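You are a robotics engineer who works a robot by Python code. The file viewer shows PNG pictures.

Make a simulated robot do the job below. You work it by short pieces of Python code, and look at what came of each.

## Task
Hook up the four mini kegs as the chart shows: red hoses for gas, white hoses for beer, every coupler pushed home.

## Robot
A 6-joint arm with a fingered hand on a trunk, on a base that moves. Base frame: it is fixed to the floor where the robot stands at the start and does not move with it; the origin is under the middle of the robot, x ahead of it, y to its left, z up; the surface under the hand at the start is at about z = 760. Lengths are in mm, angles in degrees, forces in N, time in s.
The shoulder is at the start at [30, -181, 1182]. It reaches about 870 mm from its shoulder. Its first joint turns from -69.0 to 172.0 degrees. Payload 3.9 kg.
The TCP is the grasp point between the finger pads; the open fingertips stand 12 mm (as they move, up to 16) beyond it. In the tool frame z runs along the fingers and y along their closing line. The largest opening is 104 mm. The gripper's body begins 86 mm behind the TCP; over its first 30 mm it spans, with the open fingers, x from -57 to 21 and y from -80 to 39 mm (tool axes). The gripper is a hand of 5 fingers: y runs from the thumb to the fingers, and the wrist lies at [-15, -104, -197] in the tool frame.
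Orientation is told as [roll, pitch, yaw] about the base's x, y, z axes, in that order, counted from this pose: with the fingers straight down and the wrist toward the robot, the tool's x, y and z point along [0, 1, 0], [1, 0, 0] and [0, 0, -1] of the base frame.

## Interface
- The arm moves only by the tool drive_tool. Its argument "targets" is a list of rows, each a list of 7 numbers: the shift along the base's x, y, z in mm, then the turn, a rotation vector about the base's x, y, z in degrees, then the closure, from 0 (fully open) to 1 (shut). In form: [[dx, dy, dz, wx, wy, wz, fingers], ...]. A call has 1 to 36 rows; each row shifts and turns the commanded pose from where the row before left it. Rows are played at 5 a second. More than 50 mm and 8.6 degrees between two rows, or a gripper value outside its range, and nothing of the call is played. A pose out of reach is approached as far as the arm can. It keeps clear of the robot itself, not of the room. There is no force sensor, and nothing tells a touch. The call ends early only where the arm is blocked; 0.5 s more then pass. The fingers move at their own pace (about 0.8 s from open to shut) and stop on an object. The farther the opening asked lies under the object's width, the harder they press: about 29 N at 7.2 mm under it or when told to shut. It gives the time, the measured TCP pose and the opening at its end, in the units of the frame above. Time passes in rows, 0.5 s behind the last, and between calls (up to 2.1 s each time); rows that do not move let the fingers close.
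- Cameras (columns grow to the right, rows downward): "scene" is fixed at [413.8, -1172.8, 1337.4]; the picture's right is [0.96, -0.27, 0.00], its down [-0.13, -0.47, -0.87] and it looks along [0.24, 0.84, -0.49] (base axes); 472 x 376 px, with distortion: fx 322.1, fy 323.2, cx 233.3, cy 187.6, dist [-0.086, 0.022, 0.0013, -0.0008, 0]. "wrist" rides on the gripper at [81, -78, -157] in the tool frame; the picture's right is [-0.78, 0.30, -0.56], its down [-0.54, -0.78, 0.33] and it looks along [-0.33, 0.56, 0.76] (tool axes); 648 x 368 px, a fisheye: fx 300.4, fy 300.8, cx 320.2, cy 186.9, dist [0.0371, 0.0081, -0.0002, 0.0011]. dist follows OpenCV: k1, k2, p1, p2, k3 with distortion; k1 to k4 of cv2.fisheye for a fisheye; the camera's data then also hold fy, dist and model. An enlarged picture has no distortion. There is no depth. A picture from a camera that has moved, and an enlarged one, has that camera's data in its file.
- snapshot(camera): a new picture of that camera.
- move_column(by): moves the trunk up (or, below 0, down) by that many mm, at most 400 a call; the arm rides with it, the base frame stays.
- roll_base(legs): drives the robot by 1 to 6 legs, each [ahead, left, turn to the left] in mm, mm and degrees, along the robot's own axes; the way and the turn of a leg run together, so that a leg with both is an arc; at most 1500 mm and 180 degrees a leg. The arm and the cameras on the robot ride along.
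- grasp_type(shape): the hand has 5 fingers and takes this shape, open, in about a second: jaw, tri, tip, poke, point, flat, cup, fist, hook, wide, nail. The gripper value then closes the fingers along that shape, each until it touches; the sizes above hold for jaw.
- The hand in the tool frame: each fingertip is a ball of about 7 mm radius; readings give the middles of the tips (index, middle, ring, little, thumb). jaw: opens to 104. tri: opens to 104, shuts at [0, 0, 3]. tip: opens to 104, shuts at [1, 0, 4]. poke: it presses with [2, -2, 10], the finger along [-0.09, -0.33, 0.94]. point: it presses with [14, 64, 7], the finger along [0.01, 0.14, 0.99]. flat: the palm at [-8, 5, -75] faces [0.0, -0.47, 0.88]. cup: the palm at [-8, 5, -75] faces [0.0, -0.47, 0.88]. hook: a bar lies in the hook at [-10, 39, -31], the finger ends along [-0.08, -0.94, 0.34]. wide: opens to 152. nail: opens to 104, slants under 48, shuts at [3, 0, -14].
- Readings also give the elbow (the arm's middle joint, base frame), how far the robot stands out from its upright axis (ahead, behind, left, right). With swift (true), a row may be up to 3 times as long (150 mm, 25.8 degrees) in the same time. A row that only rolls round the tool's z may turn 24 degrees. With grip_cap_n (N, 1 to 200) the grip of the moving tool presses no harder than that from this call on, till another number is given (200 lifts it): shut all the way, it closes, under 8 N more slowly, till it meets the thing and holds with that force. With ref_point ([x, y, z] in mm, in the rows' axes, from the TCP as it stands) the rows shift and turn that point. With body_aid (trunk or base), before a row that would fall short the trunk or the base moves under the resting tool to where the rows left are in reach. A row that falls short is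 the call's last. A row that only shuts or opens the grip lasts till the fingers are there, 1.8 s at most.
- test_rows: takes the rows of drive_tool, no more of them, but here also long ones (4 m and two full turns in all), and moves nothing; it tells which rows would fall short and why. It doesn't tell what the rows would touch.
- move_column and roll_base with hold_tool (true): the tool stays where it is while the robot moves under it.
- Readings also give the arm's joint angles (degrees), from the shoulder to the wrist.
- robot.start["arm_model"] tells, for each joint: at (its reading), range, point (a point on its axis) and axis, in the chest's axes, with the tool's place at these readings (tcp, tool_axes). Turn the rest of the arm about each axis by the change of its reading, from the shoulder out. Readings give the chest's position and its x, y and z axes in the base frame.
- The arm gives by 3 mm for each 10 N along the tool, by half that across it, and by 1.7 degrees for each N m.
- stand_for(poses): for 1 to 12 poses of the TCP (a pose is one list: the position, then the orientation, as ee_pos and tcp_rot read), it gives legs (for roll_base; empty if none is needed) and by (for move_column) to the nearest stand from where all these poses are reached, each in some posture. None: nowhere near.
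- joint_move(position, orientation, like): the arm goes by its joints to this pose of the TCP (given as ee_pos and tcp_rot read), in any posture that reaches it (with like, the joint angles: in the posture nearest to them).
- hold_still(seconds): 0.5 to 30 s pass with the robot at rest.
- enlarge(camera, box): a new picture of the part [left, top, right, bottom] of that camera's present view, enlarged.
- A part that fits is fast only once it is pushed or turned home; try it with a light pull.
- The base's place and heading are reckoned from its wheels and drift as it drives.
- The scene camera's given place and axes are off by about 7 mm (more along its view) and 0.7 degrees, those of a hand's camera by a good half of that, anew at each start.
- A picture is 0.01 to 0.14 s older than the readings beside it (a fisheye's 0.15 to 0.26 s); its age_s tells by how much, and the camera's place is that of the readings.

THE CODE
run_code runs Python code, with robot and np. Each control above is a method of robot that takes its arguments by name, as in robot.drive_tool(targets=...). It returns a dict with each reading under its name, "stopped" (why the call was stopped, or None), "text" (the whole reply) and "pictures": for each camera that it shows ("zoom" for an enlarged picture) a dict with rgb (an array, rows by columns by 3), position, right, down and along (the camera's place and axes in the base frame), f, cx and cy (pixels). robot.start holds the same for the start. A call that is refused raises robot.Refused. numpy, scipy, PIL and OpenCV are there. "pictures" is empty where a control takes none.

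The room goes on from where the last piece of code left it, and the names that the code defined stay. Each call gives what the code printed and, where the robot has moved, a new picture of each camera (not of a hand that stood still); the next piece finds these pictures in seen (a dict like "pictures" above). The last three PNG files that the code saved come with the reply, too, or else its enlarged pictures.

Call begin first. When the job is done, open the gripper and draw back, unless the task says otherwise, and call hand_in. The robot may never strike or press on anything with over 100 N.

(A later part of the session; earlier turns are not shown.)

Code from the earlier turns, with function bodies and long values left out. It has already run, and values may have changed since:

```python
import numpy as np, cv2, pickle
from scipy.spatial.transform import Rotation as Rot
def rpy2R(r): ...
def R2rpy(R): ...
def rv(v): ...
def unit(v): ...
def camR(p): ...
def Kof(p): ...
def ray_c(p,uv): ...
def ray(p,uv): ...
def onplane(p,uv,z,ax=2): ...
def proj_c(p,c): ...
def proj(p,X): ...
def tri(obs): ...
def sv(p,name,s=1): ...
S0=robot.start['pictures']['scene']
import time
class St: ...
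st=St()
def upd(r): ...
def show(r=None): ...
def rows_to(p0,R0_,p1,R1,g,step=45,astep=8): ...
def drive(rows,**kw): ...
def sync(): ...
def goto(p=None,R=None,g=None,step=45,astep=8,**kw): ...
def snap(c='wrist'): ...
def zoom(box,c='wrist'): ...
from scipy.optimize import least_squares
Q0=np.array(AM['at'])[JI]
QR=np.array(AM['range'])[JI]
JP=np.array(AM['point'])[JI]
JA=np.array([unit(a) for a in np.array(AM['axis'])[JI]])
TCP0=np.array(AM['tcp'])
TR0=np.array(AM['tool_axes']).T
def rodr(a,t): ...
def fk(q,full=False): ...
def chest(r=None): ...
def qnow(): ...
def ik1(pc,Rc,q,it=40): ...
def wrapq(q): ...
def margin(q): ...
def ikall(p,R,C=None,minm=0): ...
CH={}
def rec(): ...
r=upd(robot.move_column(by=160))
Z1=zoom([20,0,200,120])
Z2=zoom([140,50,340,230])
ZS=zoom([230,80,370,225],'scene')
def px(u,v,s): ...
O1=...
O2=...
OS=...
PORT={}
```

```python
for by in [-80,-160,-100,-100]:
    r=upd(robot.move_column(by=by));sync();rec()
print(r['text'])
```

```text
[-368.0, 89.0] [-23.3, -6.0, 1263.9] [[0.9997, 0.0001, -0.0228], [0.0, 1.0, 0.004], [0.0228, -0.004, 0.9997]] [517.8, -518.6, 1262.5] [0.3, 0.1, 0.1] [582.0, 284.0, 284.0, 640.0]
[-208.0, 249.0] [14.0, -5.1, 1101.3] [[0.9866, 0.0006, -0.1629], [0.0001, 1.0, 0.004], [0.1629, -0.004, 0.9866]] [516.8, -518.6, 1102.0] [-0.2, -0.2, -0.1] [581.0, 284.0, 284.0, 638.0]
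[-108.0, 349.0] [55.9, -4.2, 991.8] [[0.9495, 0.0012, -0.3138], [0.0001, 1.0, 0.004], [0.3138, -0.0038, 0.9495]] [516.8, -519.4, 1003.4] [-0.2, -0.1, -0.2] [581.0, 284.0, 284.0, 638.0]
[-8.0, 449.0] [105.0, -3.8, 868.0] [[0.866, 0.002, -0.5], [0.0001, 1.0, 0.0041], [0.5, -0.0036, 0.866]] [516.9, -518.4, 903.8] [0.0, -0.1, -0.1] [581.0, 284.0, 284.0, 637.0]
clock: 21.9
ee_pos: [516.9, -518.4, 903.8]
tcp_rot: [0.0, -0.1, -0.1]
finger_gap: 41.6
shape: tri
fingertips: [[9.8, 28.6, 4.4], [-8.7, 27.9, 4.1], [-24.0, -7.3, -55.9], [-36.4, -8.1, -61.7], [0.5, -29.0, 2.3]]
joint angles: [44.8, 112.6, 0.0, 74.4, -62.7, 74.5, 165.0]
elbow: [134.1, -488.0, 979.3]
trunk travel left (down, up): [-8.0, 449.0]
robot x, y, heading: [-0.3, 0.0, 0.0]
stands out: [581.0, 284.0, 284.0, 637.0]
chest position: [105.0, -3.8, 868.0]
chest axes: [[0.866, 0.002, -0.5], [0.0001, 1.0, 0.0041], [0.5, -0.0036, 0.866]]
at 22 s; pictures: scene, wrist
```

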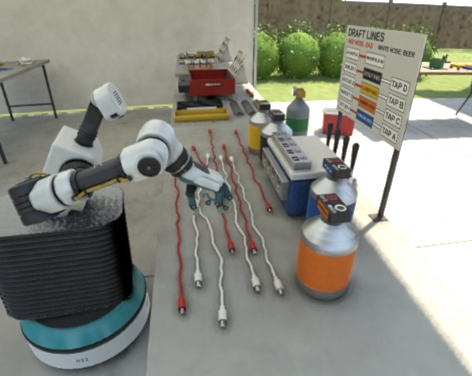

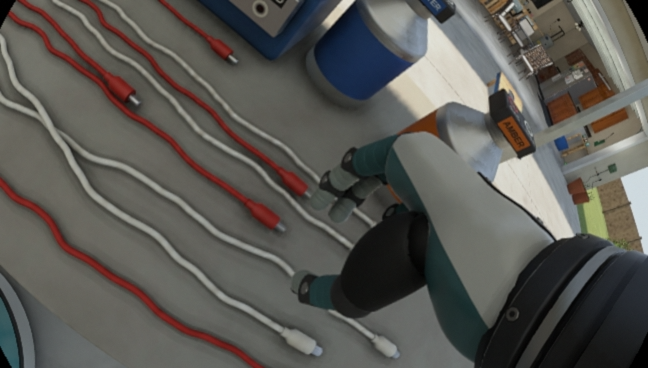

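```python
lib4 = r'''
from scipy.interpolate import PchipInterpolator as PI
_h=[8,108,208,288,368,448]
_cx=PI(_h,[105,55.9,14,-9.7,-23.3,-28.6]);_cz=PI(_h,[868,991.8,1101.3,1185.5,1263.9,1342.6]);_cp=PI(_h,[30,18.29,9.375,4.34,1.31,0.08])
def chest_at(bx,by,hd,h):
    Rz=rv([0,0,hd]); return np.array([bx,by,0])+Rz@np.array([float(_cx(h)),-5,float(_cz(h))]), Rz@rv([0,float(_cp(h)),0])@rv([0.23,0,0])
_K=np.array([[[0,-a[2],a[1]],[a[2],0,-a[0]],[-a[1],a[0],0]] for a in JA]);_K2=_K@_K
def fkb(q):
    N=len(q);R=np.tile(np.eye(3),(N,1,1));t=np.zeros((N,3));P=[];A=[]
    th=np.radians(q-Q0)
    for i in range(6):
        P.append(R@JP[i]+t);A.append(R@JA[i])
        Ri=np.eye(3)+np.sin(th[:,i])[:,None,None]*_K[i]+(1-np.cos(th[:,i]))[:,None,None]*_K2[i]
        t=np.einsum('nij,nj->ni',R,JP[i]-Ri@JP[i])+t;R=R@Ri
    return R@TCP0+t,R@TR0,np.stack(P,1),np.stack(A,1)
def ikb(pc,Rc,q,it=30):
    q=np.array(q,float)
    for k in range(it):
        p,R,P,A=fkb(q)
        e=np.c_[pc-p,300*Rot.from_matrix(Rc@R.transpose(0,2,1)).as_rotvec()]
        J=np.concatenate([np.cross(A,p[:,None]-P),300*A],2)
        dq=np.einsum('nij,nj->ni',J,np.linalg.solve(J.transpose(0,2,1)@J+100*np.eye(6),e[...,None])[...,0])
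        dq*=np.minimum(1,0.5/(np.abs(dq).max(1)+1e-9))[:,None]
        q=q+np.degrees(dq)
    return wrapq(q),np.linalg.norm(e,axis=1)
def score(q):
    m=np.minimum(q-QR[:,0],QR[:,1]-q)
    m[:,2]=np.minimum(q[:,2]-30,QR[2,1]-q[:,2])
    m[:,1]=np.minimum(q[:,1]+5,QR[1,1]-q[:,1])
    return np.minimum(m.min(1),np.abs(q[:,4])+5)
SD=np.array([[40,30,70,0,-50,0],[40,30,70,90,50,0],[40,30,70,-90,50,0],[40,30,70,0,50,0],[0,90,70,0,50,90],[20,80,70,-90,-50,0]],float)
def best_ik(p,R,stands):
    C=[chest_at(*s) for s in stands]
    cp=np.array([c[0] for c in C]);cR=np.array([c[1] for c in C])
    pc=np.einsum('nji,nj->ni',cR,np.array(p)-cp);Rc=cR.transpose(0,2,1)@R
    N=len(pc);S=len(SD)
    q,e=ikb(np.repeat(pc,S,0),np.repeat(Rc,S,0),np.tile(SD,(N,1)))
    s=np.where(e<1,score(q),-99).reshape(N,S);i=s.argmax(1)
    return s.max(1),q.reshape(N,S,6)[np.arange(N),i]
TA=-7.6
TU=rv([0,0,TA])[:,0];TV=rv([0,0,TA])[:,1];ZZ=np.array([0,0,1.])
def uvz(u,v,z): return u*TU+v*TV+z*ZZ
def touv(X): return np.array(X)@np.array([TU,TV,ZZ]).T
def Rxz(x,z):
    x=unit(x);z=unit(np.array(z)-x*np.dot(x,z));return np.array([x,np.cross(z,x),z]).T
def azi(a): return rv([0,0,TA+a])[:,0]
'''
open('lib4.py','w').write(lib4); exec(lib4)
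for k in PORT: print(k,touv(PORT[k]))
def scan(p,R,ub=130,hds=(-30,0,30,60,90),top=1):
    v0=touv(p)[1]
    for hd in hds:
        S=[(v,h) for v in np.arange(v0-600,v0+700,100) for h in (48,128,208,288,368,448)]
        s,q=best_ik(p,R,[(*uvz(ub,v,0)[:2],TA+hd,h) for v,h in S])
        i=s.argmax(); ok=[S[j] for j in range(len(S)) if s[j]>10]
        print('  hd',hd,'best',round(s[i]),'dv',round(S[i][0]-v0),'h',S[i][1],q[i].round(),'n',len(ok),'dv rng',(round(min(o[0] for o in ok)-v0),round(max(o[0] for o in ok)-v0)) if ok else None)
t=time.time()
print('keg');scan(PORT['SG']+[0,0,60],Rxz(-ZZ,azi(0)))
print('bot');scan(PORT['bot']+[0,0,60],Rxz(-ZZ,azi(0)))
print('tap');scan(PORT['B']-40*TU,Rxz(TU,-ZZ))
print('far');scan(uvz(650,150,772),Rxz(TV,-ZZ))
print('near');scan(uvz(650,-500,772),Rxz(-TV,-ZZ))
print(time.time()-t)
```

```text
bot [1072.25  300.2  1010.15]
LG [892.78 271.11 975.05]
LB [892.38 226.22 976.17]
SG [909.65 110.96 976.76]
SB [911.09  67.63 977.35]
IN [893.02 -52.42 939.55]
M1 [ 892.48 -107.72  939.93]
M2 [ 892.07 -162.73  940.7 ]
M3 [ 892.59 -218.2   942.08]
M4 [ 892.44 -272.74  942.21]
A [824.34 -60.71 835.78]
B [ 822.23 -129.02  835.83]
C [ 822.02 -196.02  836.29]
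D [ 821.23 -263.12  837.56]
PG [ 940.08 -382.5   983.75]
PB [ 939.49 -424.63  984.34]
AG [ 849.67 -564.54  985.4 ]
AB [ 851.73 -605.98  986.07]
keg
  hd -30 best -5 dv 300 h 48 [ 110.  -10.   29. -106.   60.   28.] n 0 dv rng None
  hd 0 best 43 dv 400 h 48 [  95.   39.   74.   83.  -72. -119.] n 15 dv rng (100, 400)
  hd 30 best 44 dv 0 h 48 [  76.   58.  100. -120.   55.   95.] n 23 dv rng (-200, 400)
  hd 60 best 39 dv -300 h 128 [ 52.  39. 105.   2. -57. -61.] n 20 dv rng (-500, 0)
  hd 90 best 46 dv -500 h 208 [-20.  99.  76. -13. -45.  39.] n 11 dv rng (-600, 200)
bot
  hd -30 best -99 dv -600 h 48 [ -36.  235.  -16.  -68.   44. -177.] n 0 dv rng None
  hd 0 best -99 dv -600 h 48 [109. -42.  29. -18. -33. -66.] n 0 dv rng None
  hd 30 best 39 dv 100 h 48 [ 100.   42.   69.   56.  -62. -110.] n 16 dv rng (-200, 200)
  hd 60 best 44 dv -200 h 128 [ 64.  56.  75.  33. -39. -81.] n 12 dv rng (-300, 100)
  hd 90 best 23 dv -400 h 48 [ 45.  97.  53.  48. -24. -57.] n 3 dv rng (-400, -200)
tap
  hd -30 best -13 dv 400 h 48 [ 116.  -18.   30.  142.  108. -118.] n 0 dv rng None
  hd 0 best 13 dv 500 h 128 [  82.   18.   48.  -29. -102.   65.] n 3 dv rng (300, 500)
  hd 30 best 25 dv 500 h 208 [  18.   83.   56. -138.   90.  -95.] n 10 dv rng (100, 600)
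  hd 60 best 30 dv 300 h 448 [-36.  65.  72.  50. -76. 142.] n 6 dv rng (0, 400)
  hd 90 best 18 dv -100 h 448 [ -15.   65.   48. -123.   91.  -38.] n 4 dv rng (-400, 0)
far
  hd -30 best 20 dv 600 h 48 [  90.   23.   58. -143.   95.  144.] n 5 dv rng (500, 600)
  hd 0 best 57 dv 600 h 128 [ 20.  82.  87.  84. -56.  -4.] n 17 dv rng (300, 600)
  hd 30 best 37 dv 300 h 448 [-24.  40.  86.  11. -32.  49.] n 12 dv rng (100, 600)
  hd 60 best 31 dv 0 h 448 [-27.  26.  97. -15. -58.  81.] n 12 dv rng (-400, 100)
  hd 90 best 37 dv -200 h 448 [-29.  33.  94.  -7. -71. 108.] n 16 dv rng (-600, -100)
near
  hd -30 best -26 dv 400 h 48 [ 111.  -20.   19.  -11. -141.  164.] n 0 dv rng None
  hd 0 best -4 dv 500 h 48 [ -25.  151.   63.  151. -101.  167.] n 0 dv rng None
  hd 30 best 26 dv 300 h 208 [-40. 110.  70. -49.  87.   4.] n 5 dv rng (100, 300)
  hd 60 best 29 dv 100 h 368 [ -24.   68.   87.  100.  -86. -131.] n 13 dv rng (-200, 300)
  hd 90 best 41 dv -200 h 368 [ -25.   71.   78.  115.  -74. -118.] n 10 dv rng (-500, 0)
4.7517030239105225
at 22 s; pictures: none, as the robot has not moved
```

```python
lib5 = r'''
def base(): return np.array(st.r['robot x, y, heading'],float)
def hnow(): return -st.r['trunk travel left (down, up)'][0]
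def column(h,**kw):
    while abs(h-hnow())>4:
        by=float(np.clip(h-hnow(),-400,400)); h0=hnow()
        r=upd(robot.move_column(by=by,**kw));sync()
        if abs(hnow()-h0-by)>8: print('column short',r['text'][:300]);break
def roll_to(x,y,hd,order='turn_first',**kw):
    b=base(); dh=(hd-b[2]+180)%360-180; d=np.array([x-b[0],y-b[1],0]); legs=[]
    if order=='turn_first':
        if abs(dh)>0.5: legs.append([0,0,float(dh)])
        l=rv([0,0,-hd if abs(dh)>0.5 else -b[2]])@d
        if np.linalg.norm(l)>3: legs.append([float(l[0]),float(l[1]),0])
    else:
        l=rv([0,0,-b[2]])@d
        if np.linalg.norm(l)>3: legs.append([float(l[0]),float(l[1]),0])
        if abs(dh)>0.5: legs.append([0,0,float(dh)])
    if not legs: return st.r
    r=upd(robot.roll_base(legs=legs,**kw));sync();return r
'''
open('lib5.py','w').write(lib5); exec(lib5)
column(368)
b=uvz(125,-150,0)
r=roll_to(b[0],b[1],TA+30);print(r['text'])
```

```text
clock: 30.6
ee_pos: [771.6, -462.9, 1261.7]
tcp_rot: [0.2, 0.0, 21.3]
finger_gap: 41.6
shape: tri
fingertips: [[9.8, 28.6, 4.4], [-8.7, 27.9, 4.1], [-24.0, -7.3, -55.9], [-36.4, -8.1, -61.7], [0.5, -29.0, 2.3]]
joint angles: [-20.3, 127.2, 0.0, 61.2, -31.1, 53.3, 151.4]
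elbow: [370.2, -540.7, 1439.3]
trunk travel left (down, up): [-368.0, 89.0]
robot x, y, heading: [96.0, -169.6, 21.0]
stands out: [582.0, 321.0, 284.0, 640.0]
chest position: [80.9, -179.8, 1264.2]
chest axes: [[0.9317, 0.3624, -0.0231], [-0.3624, 0.932, 0.0041], [0.023, 0.0046, 0.9997]]
at 31 s; pictures: scene, wrist
```

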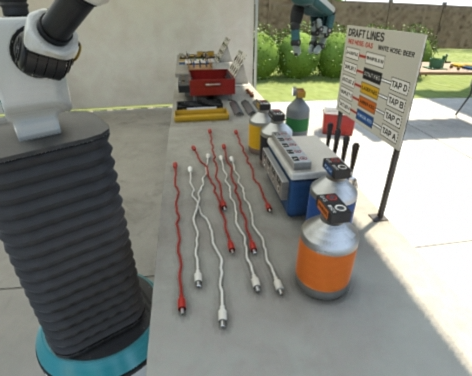

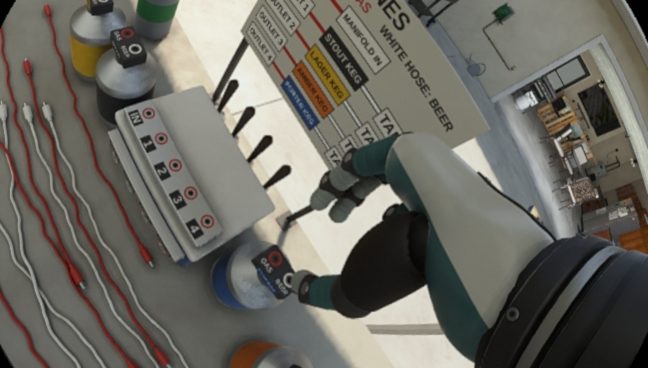

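```python
lib6 = r'''
def zoom_at(X,half_mm,c='wrist',cam=None):
    cam=cam or snap(c)
    uv=proj(cam,X); d=np.linalg.norm(np.array(X)-cam['position']); h=max(half_mm/d*cam['f'],20)
    H,W=cam['rgb'].shape[:2]
    return zoom([max(0,uv[0]-h),max(0,uv[1]-h),min(W,uv[0]+h),min(H,uv[1]+h)],c)
def rectify(p,X,e1,e2,half,res):
    n=int(2*half/res)+1; g=np.linspace(-half,half,n); a,b=np.meshgrid(g,g)
    P=np.array(X)+a.reshape(-1,1)*e1+b.reshape(-1,1)*e2
    uv=proj(p,P).astype(np.float32)
    return cv2.remap(p['rgb'],uv[:,0].reshape(n,n),uv[:,1].reshape(n,n),cv2.INTER_LINEAR)
def pbasis(k): return (-TV,-ZZ) if k in 'ABCD' and len(k)==1 else (-TV,-TU)
'''
open('lib6.py','w').write(lib6); exec(lib6)
cam=snap();ims=[]
for k in ['IN','M4','PG','SB','SG','M2']:
    z=zoom_at(PORT[k],40,cam=cam); ims.append(rectify(z,PORT[k],*pbasis(k),40,0.2))
sv(np.vstack([np.hstack(ims[:3]),np.hstack(ims[3:])]),'a.png')
z=zoom([110,225,180,295]);sv(z,'b.png')
X=onplane(cam,(146,255),770);print(X)
sv(rectify(z,X,-TV,-TU,50,0.1),'c.png')
```

```text
[ 744.22 -364.77  770.  ]
at 31 s; pictures: a.png, b.png, c.png
```

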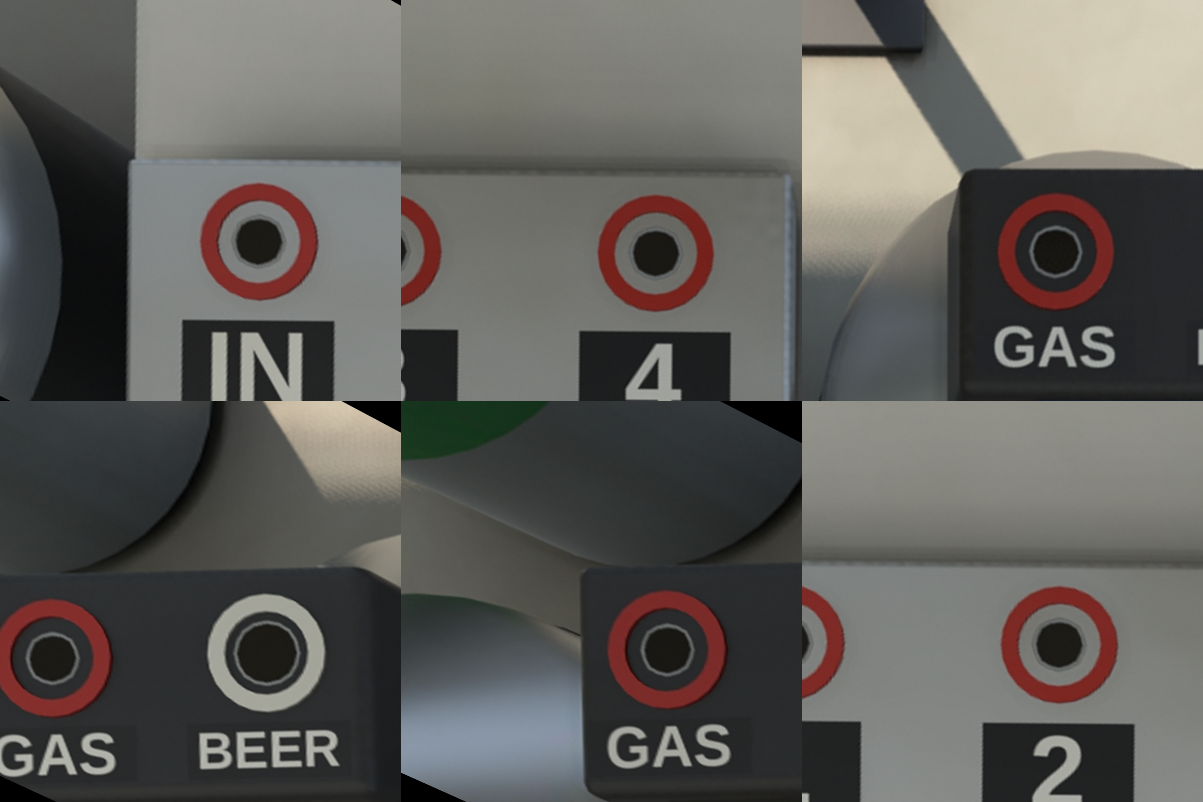

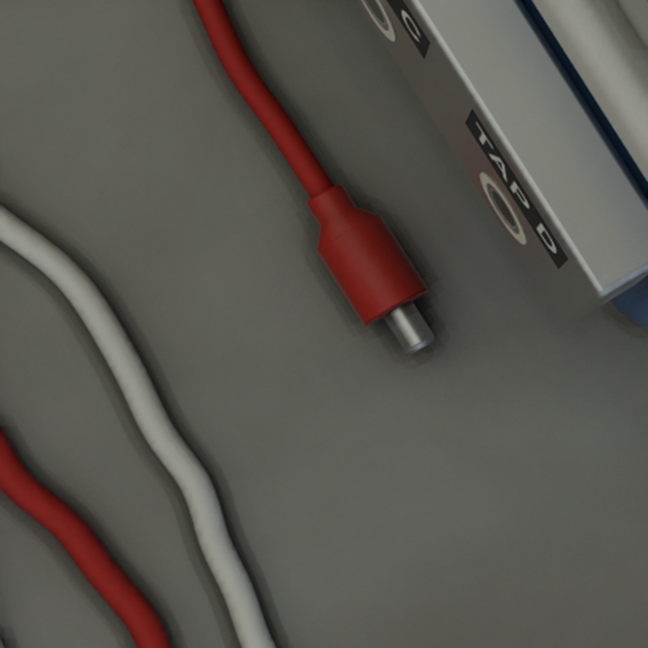

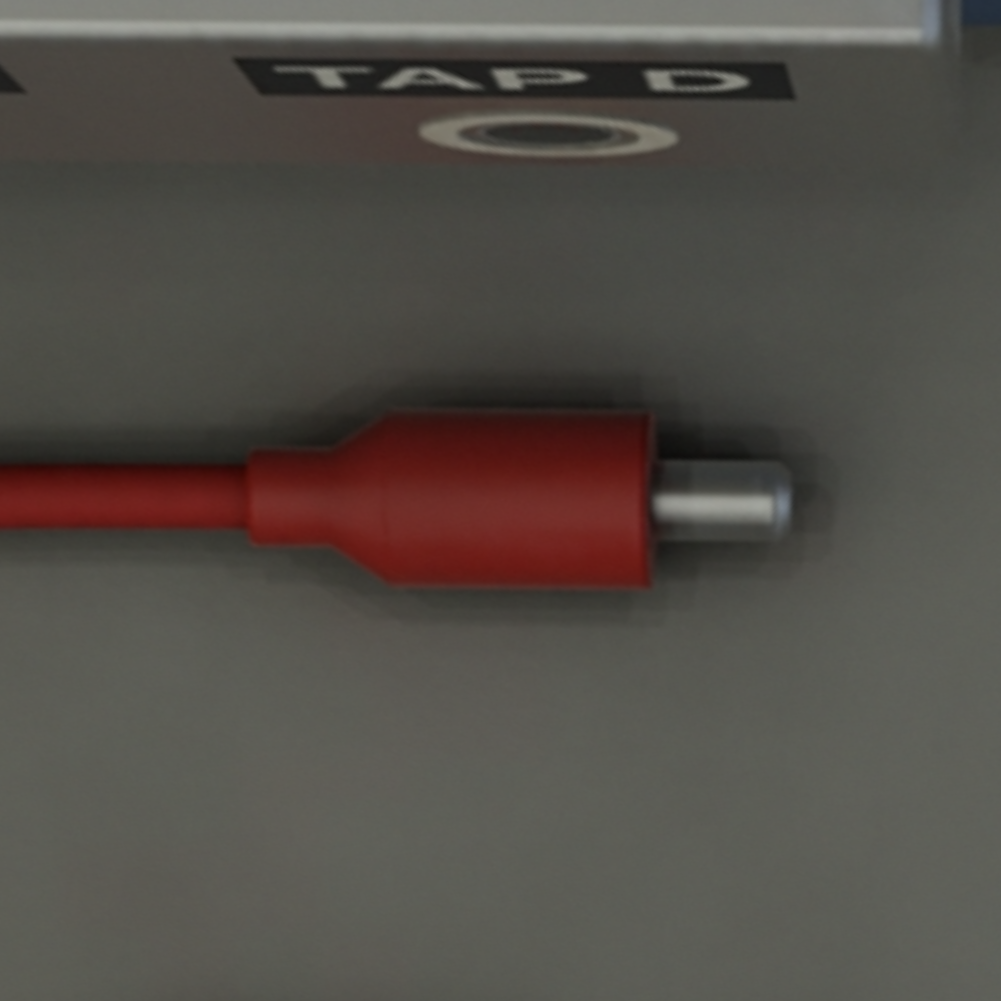

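```python
lib7 = r'''
from scipy import ndimage as ndi
RED={'bot','LG','SG','PG','AG','IN','M1','M2','M3','M4'}
RO,RI=11.6,8.3
def ringmap(im,k):
    f=im.astype(np.float32)+4
    if k in RED: return (f[...,0]-f[...,1])/(f[...,0]+f[...,1])*2
    return np.log(f.mean(2))
def find_ring(p,X,k,search=18,dbg=None):
    e1,e2=pbasis(k); res=0.2; half=search+16
    im=rectify(p,X,e1,e2,half,res); m=ringmap(im,k); valid=im.sum(2)>0
    m=np.where(valid,m,np.median(m[valid]) if valid.any() else 0).astype(np.float32)
    g=np.arange(-14,14.01,res); r=np.hypot(*np.meshgrid(g,g))
    ring=((r>RI+0.4)&(r<RO-0.4)).astype(np.float32); out=((r>RO+0.5)&(r<13.8)).astype(np.float32)+((r>6.8)&(r<RI-0.4))
    c=cv2.filter2D(m,-1,ring/ring.sum()-out/out.sum())
    n=len(m); b=int(16/res); c[:b]=-9;c[-b:]=-9;c[:,:b]=-9;c[:,-b:]=-9
    j,i=np.unravel_index(c.argmax(),c.shape); ctr=np.array([i,j],float); peak=c.max()
    ms=cv2.GaussianBlur(m,(0,0),1.2); th=np.linspace(0,2*np.pi,90,endpoint=False); D=np.c_[np.cos(th),np.sin(th)]
    for it in range(2):
        rr=np.arange(RO-1.6,RO+1.6,0.05)/res
        pr=ndi.map_coordinates(ms,[ctr[1]+D[:,1:]*rr,ctr[0]+D[:,:1]*rr],order=1)
        gr=-np.gradient(ndi.gaussian_filter1d(pr,3,axis=1),axis=1); w=gr.max(1); ok=w>0.35*np.percentile(w,80)
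        E=ctr+D*rr[gr.argmax(1)][:,None]
        if ok.sum()<30: return None
        s=least_squares(lambda x:np.hypot(*(E[ok]-x[:2]).T)-x[2],[*ctr,RO/res],loss='cauchy',f_scale=1.0); ctr=s.x[:2]
    rms=np.median(np.abs(s.fun))*res
    Y=np.array(X)+(ctr[0]*res-half)*e1+(ctr[1]*res-half)*e2
    if dbg is not None:
        d=im.copy();cv2.circle(d,(int(round(ctr[0])),int(round(ctr[1]))),int(s.x[2]),(0,255,0),1);cv2.putText(d,k,(5,20),0,0.7,(0,255,255),2);dbg.append(d)
    return dict(k=k,Y=Y,uv=proj(p,Y),rad=s.x[2]*res,rms=rms,peak=float(peak),n=int(ok.sum()))
def sheet(ims,name,cols=4,size=300):
    ims=[cv2.resize(i,(size,size),interpolation=cv2.INTER_AREA) for i in ims]
    while len(ims)%cols: ims.append(np.zeros((size,size,3),np.uint8))
    sv(np.vstack([np.hstack(ims[i:i+cols]) for i in range(0,len(ims),cols)]),name)
def meta(p): return {k:v for k,v in p.items() if k!='rgb'}
# obstacles in table (u,v,z)
def sd_box(P,lo,hi):
    d=np.maximum(np.array(lo)-P,P-np.array(hi)); return np.linalg.norm(np.maximum(d,0),axis=-1)+np.minimum(d.max(-1),0)
def sd_cyl(P,c,r,z1):
    d=np.stack([np.hypot(P[...,0]-c[0],P[...,1]-c[1])-r,P[...,2]-z1],-1); return np.linalg.norm(np.maximum(d,0),axis=-1)+np.minimum(d.max(-1),0)
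def obst(Pw):
    P=touv(Pw); T={k:touv(v) for k,v in PORT.items()}; o={}
    o['table']=sd_box(P,[TABU,-1000,700],[1200,1500,TZ])
    for n in 'LSPA':
        c=(T[n+'G']+T[n+'B'])/2; c[0]-=7
        o[n]=np.minimum.reduce([sd_cyl(P,c,66,c[2]-75),sd_cyl(P,c,45,c[2]-55),sd_box(P,c-[24,43,60],c+[24,43,0])])
    c=T['bot']; o['bot']=np.minimum(sd_cyl(P,c,56,c[2]-70),sd_box(P,c-[38,40,70],c+[20,40,5]))
    c=T['M2']; o['cooler']=np.minimum.reduce([sd_box(P,[c[0]-52,c[1]-150,700],[c[0]+150,c[1]+150,c[2]-20]),sd_box(P,c-[33,137,30],c+[17,137,0]),sd_box(P,[c[0]-70,c[1]-135,800],[c[0],c[1]+135,c[2]-70])])
    o['handles']=sd_box(P,[c[0]+150,c[1]-130,700],[c[0]+200,c[1]+130,1030])
    o['chart']=sd_box(P,[CHU-10,-460,700],[CHU+30,120,1340])
    return o
HS=np.array([[8,18,2,9],[-8,18,2,9],[0,-18,2,9],[8,35,-20,11],[-8,35,-20,11],[0,-30,-25,12],[8,45,-50,12],[-8,45,-50,12],[0,-38,-60,20],[-35,15,-50,22],[-30,-5,-55,18],[-15,20,-90,40],[-15,-35,-105,42],[-15,-62,-140,48],[-15,-104,-197,55],[81,-78,-157,28],[45,-75,-155,25]],float)
def body(q,C):
    p,R,P,A=fkb(np.atleast_2d(q)); cp,cR=C
    H=p[:,None]+np.einsum('nij,kj->nki',R,HS[:,:3])
    t=np.array([0,.33,.66,1])[None,:,None]
    F=P[:,4:5]*(1-t)+P[:,3:4]*t; U=P[:,2:3]*(1-t[:,:3])+P[:,1:2]*t[:,:3]
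    X=np.concatenate([H,F,U],1)@cR.T+cp
    return X,np.r_[HS[:,3],[58]*4,[65]*3]
def clear(q,C,skip=0):
    X,r=body(q,C); o=obst(X[:,skip:]); D=np.array([v-r[skip:] for v in o.values()])
    return D.min((0,2))
'''
open('lib7.py','w').write(lib7); exec(lib7)
print('post',touv(onplane(S0,(378,217),760)))
for a,b in [((487,131),(427,33)),((329,170),(400,151))]: print(tri([(cam,a),(S0,b)]),touv(tri([(cam,a),(S0,b)])[0]))
print('handle',touv(tri([(cam,(284,170)),(ZS,px(943,420,2.5))])[0]))
TABU=440;TZ=760;CHU=1110
dbg=[]
for k in ['IN','M4','PG','SB','SG','M2','M1','M3']:
    z=zoom_at(PORT[k],40,cam=cam); f=find_ring(z,PORT[k],k,dbg=dbg); print(k,f and (f['Y']-PORT[k],f['rad'],f['rms'],f['peak'],f['n']))
sheet(dbg,'a.png')
print(clear(qnow(),chest()))
```

```text
post [1140.74 -349.13  760.  ]
(array([1058.79, -532.9 , 1297.62]), [2.42, 2.42]) [1119.97 -388.19 1297.62]
(array([1114.52, -472.46,  965.94]), [12.84, 12.84]) [1167.22 -320.9   965.94]
handle [1049.12 -276.02  980.25]
IN (array([ -9.74, -10.52,   0.  ]), np.float64(11.60018370922256), np.float64(0.04873819227671348), 0.9427611827850342, 90)
M4 (array([-11.89,  -9.37,   0.  ]), np.float64(11.506820839662616), np.float64(0.009288989177721875), 1.0440945625305176, 90)
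PG (array([-11.57,  -9.21,   0.  ]), np.float64(11.755548976507706), np.float64(0.043479151381329476), 1.0054476261138916, 90)
SB (array([-11.93, -11.69,   0.  ]), np.float64(11.796085433547569), np.float64(0.0413642282477241), 1.2369508743286133, 90)
SG (array([-11.35, -11.79,   0.  ]), np.float64(11.984379610242009), np.float64(0.07058622088479254), 0.9150846004486084, 90)
M2 (array([-10.09, -10.12,   0.  ]), np.float64(11.551107661409246), np.float64(0.00451135422362512), 0.9933457970619202, 90)
M1 (array([ -9.77, -10.17,   0.  ]), np.float64(11.58188803978624), np.float64(0.024998393135537356), 0.9705687165260315, 90)
M3 (array([-11.5 ,  -9.41,   0.  ]), np.float64(11.50789783138339), np.float64(0.01142800049217243), 1.023473858833313, 90)
[213.3]
at 31 s; pictures: a.png
```

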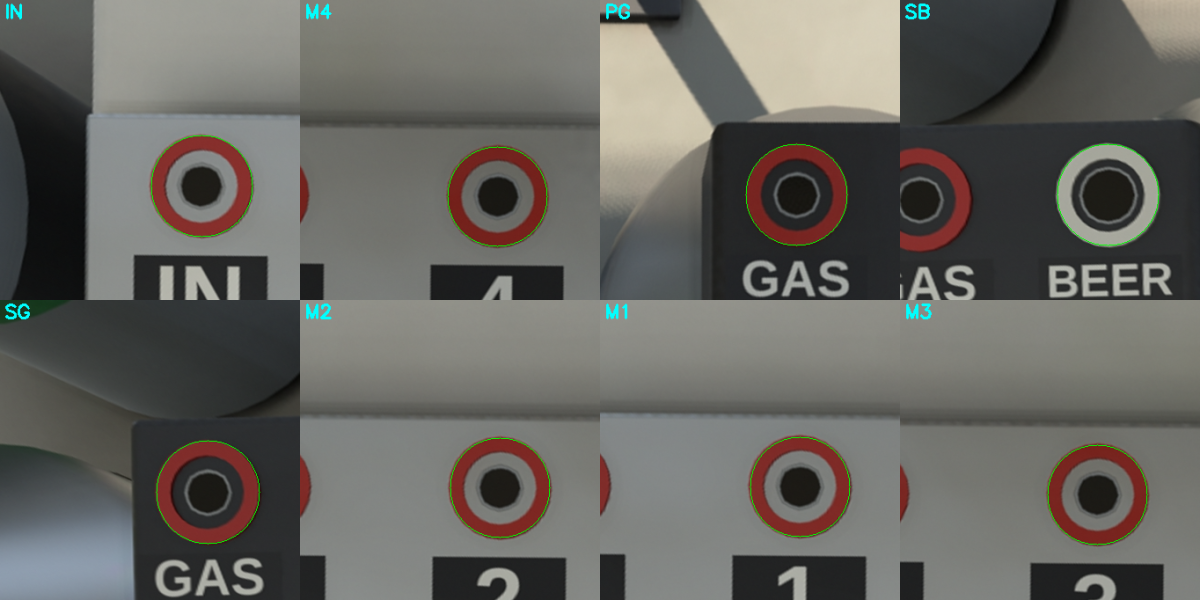

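```python
lib8 = r'''
WC=meta(robot.start['pictures']['wrist'])
_R=rpy2R(robot.start['tcp_rot']); CAMP=_R.T@(WC['position']-np.array(robot.start['ee_pos'])); CAMR=_R.T@camR(WC)
def cam_at(p,R):
    c=dict(WC); M=R@CAMR; c.update(position=p+R@CAMP,right=M[:,0],down=M[:,1],along=M[:,2]); return c
def free_px(uv):
    u,v=uv[...,0],uv[...,1]
    return (u>15)&(u<620)&(v>12)&(v<356)&((u<280)|(v<118)|((u<305)&(v<165)))&(np.hypot(u-324,v-184)<335)
def visible(c,keys=None,maxang=72):
    out=[]
    for k in keys or PORT:
        d=c['position']-PORT[k]; n=-TU if k in 'ABCD' and len(k)==1 else ZZ
        if d@n/np.linalg.norm(d)>np.cos(np.radians(maxang)) and -d@c['along']>0.3*np.linalg.norm(d) and free_px(proj(c,PORT[k])): out.append(k)
    return out
def fkw(q,C=None):
    cp,cR=C or chest(); p,R=fk(q); return cR@p+cp,cR@R
def qpath(qs,n=20):
    return np.vstack([np.linspace(a,b,n) for a,b in zip(qs[:-1],qs[1:])])
def goto_q(q,step=45,astep=8,final=None,**kw):
    q0=qnow(); C=chest()
    for n in range(1,200):
        Q=np.linspace(q0,q,n+1); p,R,_,_=fkb(Q); p=p@C[1].T+C[0]; R=C[1]@R
        e0=st.cp-p[0]; e1=(final[0]-p[-1]) if final else e0
        w0=Rot.from_matrix(st.cR@R[0].T).as_rotvec(degrees=True); w1=Rot.from_matrix(final[1]@R[-1].T).as_rotvec(degrees=True) if final else w0
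        t=np.linspace(0,1,n+1)[:,None]; p=p+e0*(1-t)+e1*t; R=rv(w0*(1-t)+w1*t)@R
        dp=np.diff(p,axis=0); w=Rot.from_matrix(R[1:]@R[:-1].transpose(0,2,1)).as_rotvec(degrees=True)
        if np.linalg.norm(dp,axis=1).max()<=step and np.linalg.norm(w,axis=1).max()<=astep and np.abs(q-q0).max()/n<12: break
    return drive([list(map(float,np.r_[a,b,st.g])) for a,b in zip(dp,w)],**kw)
def observe(keys=None,search=10,dbg=None,maxd=650):
    cam=snap(); out=[]
    for k in visible(corr(cam),keys):
        if np.linalg.norm(cam['position']-PORT[k])>maxd: continue
        z=zoom_at(PORT[k],search+22,cam=corr(cam)); f=find_ring(corr(z),PORT[k],k,search=search,dbg=dbg)
        if f and f['rms']<0.2 and f['peak']>0.3 and f['n']>55 and abs(f['rad']-RO)<0.8:
            f['cam']=meta(z); f['d']=ray_c(z,f['uv'])[0]; out.append(f)
    return out
CAL=np.zeros(6)
def corr(p,cal=None):
    cal=CAL if cal is None else cal
    c=dict(p); M=camR(p); c['position']=p['position']+M@cal[:3]; M=M@rv(cal[3:]); c.update(right=M[:,0],down=M[:,1],along=M[:,2]); return c
'''
open('lib8.py','w').write(lib8); exec(lib8)
for k in PORT: PORT[k]=PORT[k]+[-11,-10,0]
rng=np.random.default_rng(0); C=chest()
Q=rng.uniform([-50,20,35,-140,25,-150],[110,135,125,140,100,160],(200000,6))
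p,R,_,_=fkb(Q); p=p@C[1].T+C[0]; R=C[1]@R; cpw=p+R@CAMP
m=(np.linalg.norm(cpw-PORT['M2'],axis=1)<400)&(p[:,2]>950)&(touv(p)[:,0]>550)
Q=Q[m];p=p[m];R=R[m]; cl=clear(Q,C); m=cl>60; Q=Q[m];p=p[m];R=R[m]
nv=np.array([len(visible(cam_at(a,b))) for a,b in zip(p,R)]); m=nv>=9; Q=Q[m];p=p[m];R=R[m];nv=nv[m]
print(len(Q))
sel=[int(np.argmin(np.abs(Q-qnow()).max(1)))]
F=np.c_[R.reshape(-1,9),(p+R@CAMP)/200]
for i in range(11):
    d=np.min([np.linalg.norm(F-F[j],axis=1) for j in sel],0); sel.append(int(d.argmax()))
order=[];cur=qnow();rem=sel[:]
while rem:
    rem.sort(key=lambda j:np.linalg.norm(Q[j]-cur))
    j=rem.pop(0); c=clear(qpath([cur,Q[j]]),C).min()
    print(Q[j].round(),touv(p[j]).round(),R2rpy(R[j]).round(),nv[j],round(c))
    if c>45: order.append(Q[j]);cur=Q[j]
```

```text
442
[-25. 125.  90. -58.  28. 114.] [ 784. -299. 1103.] [-35.  19.  72.] 11 156
[-4. 66. 76. -7. 38. 48.] [ 826. -343. 1086.] [-37. -48.  73.] 9 106
[-41. 122.  64.  20.  72. -34.] [ 830. -264. 1194.] [-71.  28. 142.] 9 106
[ -47.  129.   64.   12.   70. -119.] [ 789. -210. 1161.] [ 31.  80. -56.] 9 172
[ -20.  105.   76.  -57.   47. -141.] [ 774. -358. 1076.] [ 28.  22. -25.] 9 121
[  -4.  109.  104. -127.   48. -120.] [ 786. -359. 1129.] [-11. -20.  -1.] 9 121
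[  30.   22.   87. -137.   67. -120.] [ 738.    8. 1008.] [ 56.  18. -11.] 9 55
[ -14.  108.  117. -103.   59.  -19.] [ 651. -280. 1026.] [ 26.  34. -87.] 10 73
[  -4.   58.  124. -129.   73.   33.] [ 620. -195.  957.] [ -19.   66. -177.] 9 161
[  41.   50.  105. -131.   76.   62.] [ 802. -185. 1230.] [-86.  45.  89.] 9 153
[ 45.  52.  40. -92.  75. 126.] [ 857. -324. 1051.] [ 16. -18.  36.] 9 80
[-50. 109. 112. 138.  53.  34.] [ 763. -315.  981.] [ 64. -10. -34.] 10 66
at 31 s; pictures: none, as the robot has not moved
```

```python
OBS=[observe(search=14)]
print(len(OBS[0]))
for q in order[:6]:
    r=goto_q(q)
    print(q.round(),qnow(),hnow(),st.cp-st.p)
    if np.abs(q-qnow()).max()>8: print(r['text']);break
    upd(robot.hold_still(seconds=0.6))
    dbg=[];o=observe(search=14,dbg=dbg);OBS.append(o);print([(f['k'],round(f['rad'],2)) for f in o])
sheet(dbg,'a.png')
```

```text
8
[-25. 125.  90. -58.  28. 114.] [-25.5 124.7  89.6 -56.9  28.3 113.5] 368.0 [ 0.24 -1.34  1.13]
[('SB', np.float64(12.12)), ('IN', np.float64(11.8)), ('M1', np.float64(11.78)), ('M4', np.float64(11.7)), ('A', np.float64(11.44)), ('B', np.float64(11.38)), ('C', np.float64(11.43)), ('D', np.float64(11.47)), ('PG', np.float64(11.92)), ('PB', np.float64(11.64))]
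[-4. 66. 76. -7. 38. 48.] [-2.8 65.4 75.  -8.7 38.8 48.8] 368.0 [-1.96  0.45 -0.53]
[('M1', np.float64(12.16)), ('M2', np.float64(12.09)), ('M3', np.float64(11.96)), ('M4', np.float64(11.96)), ('A', np.float64(11.65)), ('B', np.float64(11.54)), ('C', np.float64(11.59)), ('D', np.float64(11.59))]
[-41. 122.  64.  20.  72. -34.] [-41.5 122.5  63.1  20.1  73.5 -33.6] 368.0 [-1.13 -0.15 -0.59]
[('SB', np.float64(12.23)), ('IN', np.float64(11.88)), ('M1', np.float64(11.87)), ('M2', np.float64(11.83)), ('M3', np.float64(11.76)), ('M4', np.float64(11.7))]
[ -47.  129.   64.   12.   70. -119.] [ -46.9  128.5   64.4   11.6   69.  -119.1] 368.0 [0.63 0.56 1.99]
[('LB', np.float64(11.91)), ('SG', np.float64(12.07)), ('SB', np.float64(11.79)), ('IN', np.float64(11.55)), ('M1', np.float64(11.53)), ('M2', np.float64(11.49)), ('M3', np.float64(11.43))]
[ -20.  105.   76.  -57.   47. -141.] [ -19.6  105.    75.7  -57.4   46.6 -140.9] 368.0 [0.6  2.8  0.82]
[('SG', np.float64(12.22)), ('SB', np.float64(11.93)), ('IN', np.float64(11.75)), ('M1', np.float64(11.71)), ('M2', np.float64(11.65)), ('M3', np.float64(11.57)), ('M4', np.float64(11.54)), ('PG', np.float64(11.67)), ('PB', np.float64(11.53))]
[  -4.  109.  104. -127.   48. -120.] [  -0.1  104.3  104.5 -128.3   51.2 -124.4] 368.0 [ 1.57  1.7  -0.32]
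[('IN', np.float64(11.83)), ('M1', np.float64(11.81)), ('M2', np.float64(11.8)), ('M3', np.float64(11.72)), ('M4', np.float64(11.69)), ('B', np.float64(11.51)), ('C', np.float64(11.57)), ('D', np.float64(11.6)), ('PG', np.float64(11.89))]
at 51 s; pictures: scene, wrist, a.png
```

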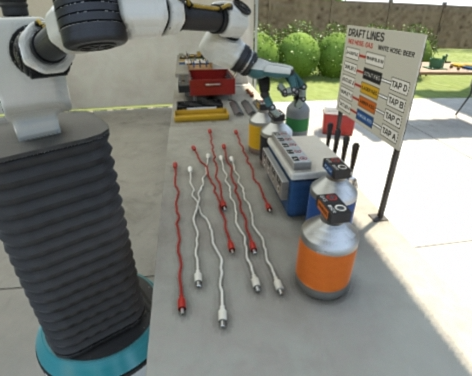

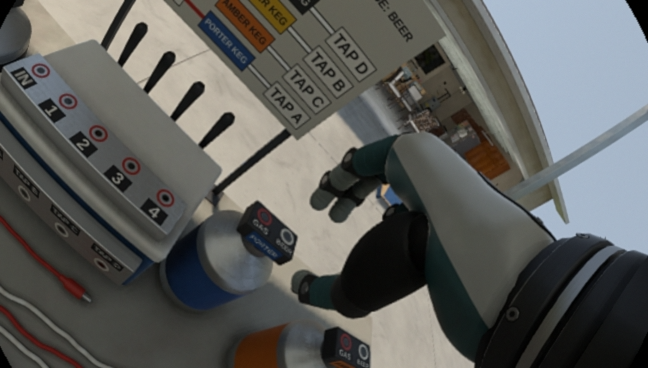

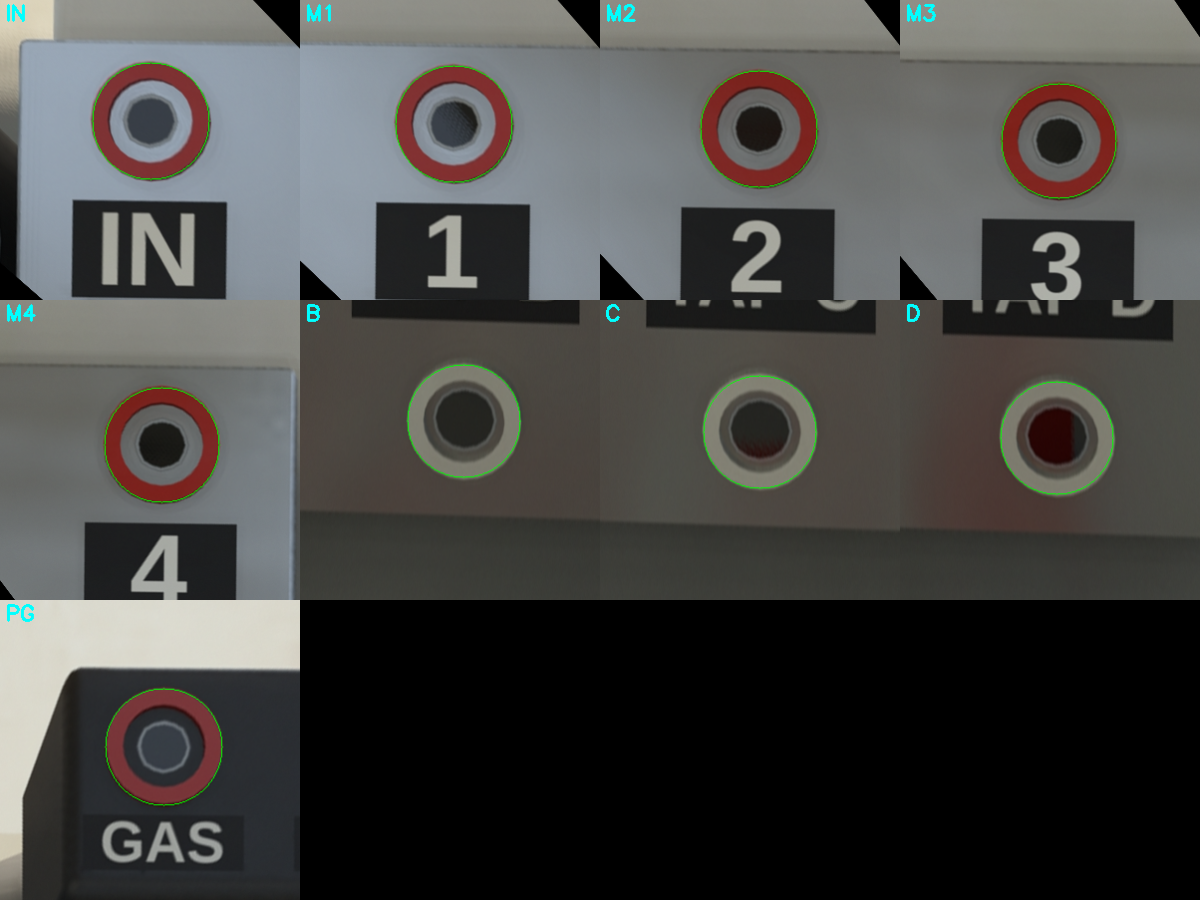

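```python
for q in order[6:]:
    r=goto_q(q)
    print(q.round(),qnow(),hnow(),st.cp-st.p)
    if np.abs(q-qnow()).max()>10: print(r['text']);break
    upd(robot.hold_still(seconds=0.6))
    dbg=[];o=observe(search=14,dbg=dbg);OBS.append(o);print([f['k'] for f in o])
def BA(OBS,sp=0.4,sr=0.15):
    OBS=[o for o in OBS if o]
    cnt={}
    for o in OBS:
        for f in o: cnt[f['k']]=cnt.get(f['k'],0)+1
    keys=[k for k in cnt if cnt[k]>=2]; n=len(keys); m=len(OBS)
    Ms=[camR(o[0]['cam']) for o in OBS]
    def res(x):
        cal=x[:6];P=dict(zip(keys,x[6:6+3*n].reshape(n,3)));E=x[6+3*n:].reshape(m,6);out=[]
        for o,e,M in zip(OBS,E,Ms):
            c=o[0]['cam']['position']; tcp=c-M@CAMR.T@CAMP
            dR=rv(e[3:]); c=tcp+e[:3]+dR@(c-tcp+M@cal[:3]); Mt=dR@M@rv(cal[3:])
            for f in o:
                if f['k'] in P:
                    d=Mt.T@(P[f['k']]-c); out.append(np.cross(d,f['d'])/0.15)
        return np.r_[np.concatenate(out),(E/[sp,sp,sp,sr,sr,sr]).ravel()]
    x0=np.r_[CAL,np.array([PORT[k] for k in keys]).ravel(),np.zeros(6*m)]
    s=least_squares(res,x0,loss='soft_l1'); cov=np.linalg.inv(s.jac.T@s.jac)
    print('cal',s.x[:6],'+-',np.sqrt(np.diag(cov))[:6]); E=s.x[6+3*n:].reshape(m,6); print(E,E.std(0)); print('rms',np.sqrt(np.mean(s.fun[:-6*m]**2))*0.15)
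    return s.x[:6],dict(zip(keys,s.x[6:6+3*n].reshape(n,3))),cnt
cal,P,cnt=BA(OBS)
for k in P: print(k,cnt[k],touv(P[k]),P[k]-PORT[k])
```

```text
[  30.   22.   87. -137.   67. -120.] [  29.3   21.7   85.1 -136.9   65.8 -121. ] 368.0 [-0.14  0.7   3.46]
['LB', 'SG', 'SB', 'IN', 'M1', 'M2', 'M3']
short: clock: 58.7
ee_pos: [650.5, -364.2, 1033.3]
tcp_rot: [35.3, 37.0, -71.3]
finger_gap: 41.6
shape: tri
fingertips: [[9.8, 28.6, 4.4], [-8.7, 27.9, 4.1], [-24.0, -7.3, -55.9], [-36.4, -8.1, -61.7], [0.5, -29.0, 2.3]]
joint angles: [-7.4, 94.4, 0.0, 110.5, -107.3, 58.1, -38.4]
elbow: [331.9, -625.0, 1288.7]
out of reach, approached as far as the arm can: row 13 (row 13: the arm can't take that pose fr
[ -14.  108.  117. -103.   59.  -19.] [  -7.4   94.4  110.5 -107.3   58.1  -38.4] 372.0 [0. 0. 0.]
clock: 58.7
ee_pos: [650.5, -364.2, 1033.3]
tcp_rot: [35.3, 37.0, -71.3]
finger_gap: 41.6
shape: tri
fingertips: [[9.8, 28.6, 4.4], [-8.7, 27.9, 4.1], [-24.0, -7.3, -55.9], [-36.4, -8.1, -61.7], [0.5, -29.0, 2.3]]
joint angles: [-7.4, 94.4, 0.0, 110.5, -107.3, 58.1, -38.4]
elbow: [331.9, -625.0, 1288.7]
out of reach, approached as far as the arm can: row 13 (row 13: the arm can't take that pose from this posture; short by 15.0 mm and 4.0 degrees)
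joints allow a turn about the tool's z of: [200.0, 0.0]
trunk travel left (down, up): [-372.0, 85.0]
robot x, y, heading: [96.0, -169.5, 21.0]
stands out: [462.0, 321.0, 284.0, 581.0]
chest position: [79.3, -181.0, 1269.1]
chest axes: [[0.9318, 0.3624, -0.0207], [-0.3624, 0.932, 0.0039], [0.0208, 0.0038, 0.9998]]
cal [-2.3   0.3  -2.4   0.12  0.1  -0.26] +- [0.52 0.57 0.67 0.11 0.08 0.1 ]
[[-0.11 -0.31  0.05 -0.02  0.09 -0.14]
 [-0.76  0.02 -0.    0.04  0.07  0.01]
 [-0.09 -0.26  0.93  0.2  -0.03  0.12]
 [ 0.33  0.23 -0.01 -0.1  -0.13 -0.  ]
 [-0.19 -0.44  0.43  0.11 -0.03  0.08]
 [ 0.21  0.27 -0.67 -0.11  0.03  0.02]
 [ 0.21  0.74 -0.14 -0.05 -0.    0.04]
 [ 0.1  -0.04 -0.27  0.02  0.09 -0.08]] [0.32 0.36 0.45 0.1  0.07 0.08]
rms 0.028779219728520267
SG 4 [892.94  88.68 986.12] [-8.52 -9.87  9.35]
SB 6 [894.04  46.68 986.32] [-8.68 -8.51  8.97]
IN 7 [879.76 -67.63 945.98] [-4.16 -3.32  6.43]
M1 8 [ 879.41 -121.67  945.97] [-3.8  -2.09  6.05]
M2 7 [ 879.08 -175.69  945.94] [-3.59 -1.13  5.25]
M3 7 [ 878.74 -229.73  945.89] [-4.25  0.41  3.81]
M4 6 [ 878.39 -283.91  945.89] [-4.41  0.79  3.68]
PG 4 [ 927.02 -392.83  985.83] [-3.31  1.49  2.08]
A 2 [809.83 -76.41 842.03] [-5.46 -3.64  6.25]
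B 3 [ 809.42 -142.36  841.96] [-3.46 -1.52  6.13]
C 3 [ 808.94 -208.4   841.99] [-3.6  -0.55  5.7 ]
D 3 [ 808.47 -274.45  842.04] [-3.14  0.46  4.49]
PB 2 [ 927.15 -435.03  985.9 ] [-2.61  1.33  1.56]
LB 2 [875.94 200.02 986.39] [ -8.76 -13.8   10.22]
at 59 s; pictures: scene, wrist, 139_zoom.png, 140_zoom.png, 141_zoom.png
```

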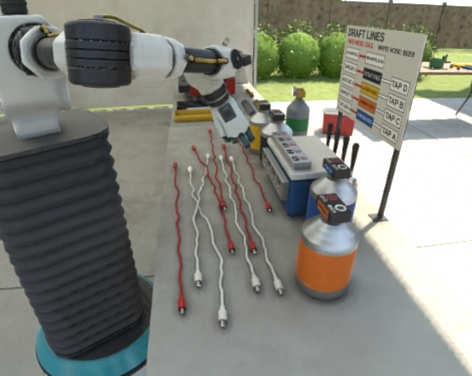

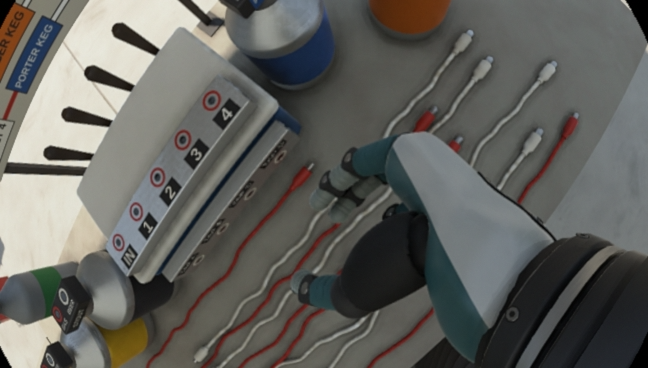

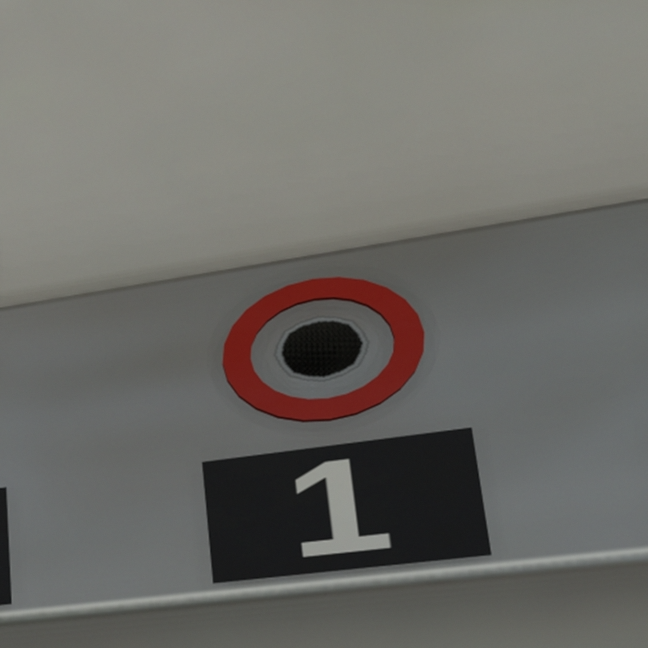

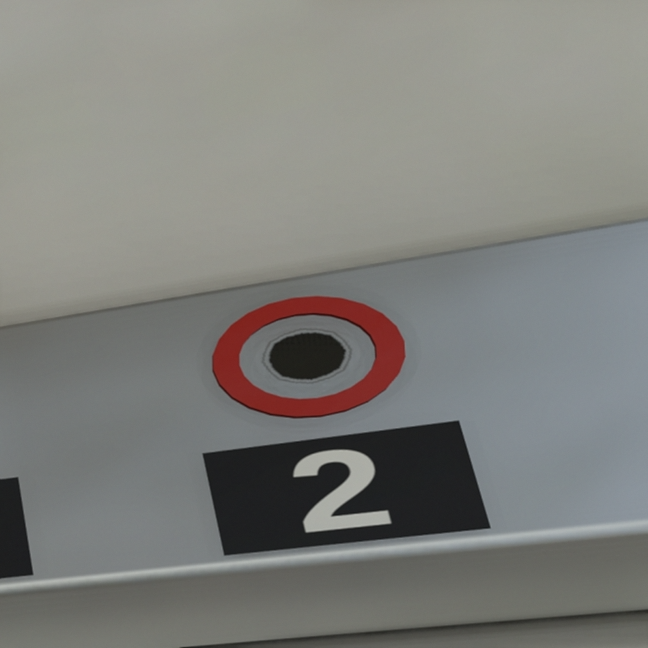

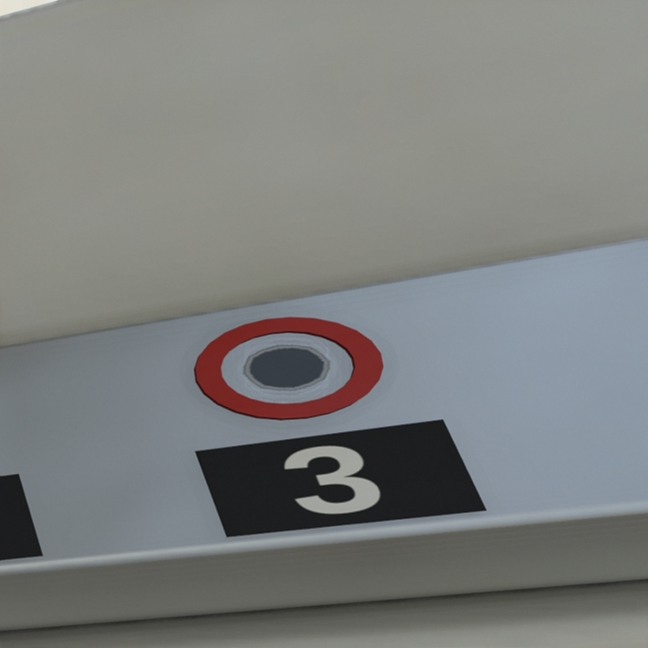

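```python
CAL=cal.copy()
dL=P['LB']-PORT['LB']; dA=P['PB']-PORT['PB']
for k in PORT:
    if k in P: PORT[k]=P[k]
    elif k in('LG','bot'): PORT[k]=PORT[k]+dL
    else: PORT[k]=PORT[k]+dA
def sing(q):
    p,R,P,A=fkb(np.atleast_2d(q)); w=P[:,5]
    J=np.concatenate([np.cross(A,w[:,None]-P),300*A],2)
    return np.linalg.svd(J,compute_uv=False)[:,-1]
print([round(sing(q)[0]) for q in order],sing(qnow()),sing(qpath([order[6],order[7]],10)))
OBS.append(observe(search=8));print([f['k'] for f in OBS[-1]])
C=chest()
Q=rng.uniform([-50,10,35,-140,25,-150],[110,135,115,140,100,160],(300000,6))
p,R,_,_=fkb(Q); p=p@C[1].T+C[0]; R=C[1]@R; cpw=p+R@CAMP
m=(np.min([np.linalg.norm(cpw-PORT[k],axis=1) for k in ('M2','AG','SG')],0)<330)&(p[:,2]>900)&(touv(p)[:,0]>550)
Q=Q[m];p=p[m];R=R[m]; m=(clear(Q,C)>55)&(sing(Q)>45); Q=Q[m];p=p[m];R=R[m]
vis=[visible(cam_at(a,b)) for a,b in zip(p,R)]
print(len(Q))
cur=qnow(); order2=[]; Rprev=[]
for want in [('AG','AB','PG','M4'),('AG','AB','PB','M3'),('M2','M3','B','C'),('M2','M1','B','A'),('M2','M3','M1','M4'),('LG','LB','SB','bot'),('LG','SG','IN','bot')]:
    c=[j for j in range(len(Q)) if all(k in vis[j] for k in want)]
    def cost(j): return np.linalg.norm(p[j]+R[j]@CAMP-PORT[want[0]])/3+0.2*np.abs(Q[j]-cur).max()-min([60]+[np.degrees(Rot.from_matrix(R[j]@r.T).magnitude()) for r in Rprev])
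    c.sort(key=cost)
    for j in c[:60]:
        pa=qpath([cur,Q[j]])
        if clear(pa,C).min()>45 and sing(pa).min()>min(35,sing(cur)[0]-2):
            print(want,len(c),Q[j].round(),touv(p[j]).round(),round(np.linalg.norm(p[j]+R[j]@CAMP-PORT[want[0]])),len(vis[j])); order2.append(Q[j]);cur=Q[j];Rprev.append(R[j]);break
    else: print(want,'none',len(c))
```

```text
[74, 29, 84, 93, 53, 27, 143, 29, 76, 115, 71, 27] [1.06] [143.14 143.21 141.76 121.22  94.51  67.4   40.85  15.57   7.88  29.01]
['SG', 'SB', 'IN', 'M1', 'M2', 'M3', 'M4']
24917
('AG', 'AB', 'PG', 'M4') 96 [ 23.  66.  55. -94.  42.  23.] [ 930. -487. 1084.] 143 8
('AG', 'AB', 'PB', 'M3') 80 [ 29.  65.  43. -77.  60.  30.] [ 903. -488. 1068.] 151 7
('M2', 'M3', 'B', 'C') 166 [ 16.  47.  70. -45.  31.  75.] [ 865. -264. 1065.] 278 7
('M2', 'M1', 'B', 'A') 183 [  11.   38.  101. -135.   76.  -25.] [ 705. -140.  927.] 240 7
('M2', 'M3', 'M1', 'M4') 1097 [  39.   37.   68. -113.   96.    6.] [ 785. -154. 1010.] 236 5
('LG', 'LB', 'SB', 'bot') 121 [  43.   23.   60. -118.   78. -110.] [ 768.    7. 1036.] 410 7
('LG', 'SG', 'IN', 'bot') 59 [  41.   11.   76. -136.   62.  -98.] [ 762.  106. 1105.] 397 6
at 59 s; pictures: 149_zoom.png, 150_zoom.png, 151_zoom.png
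```

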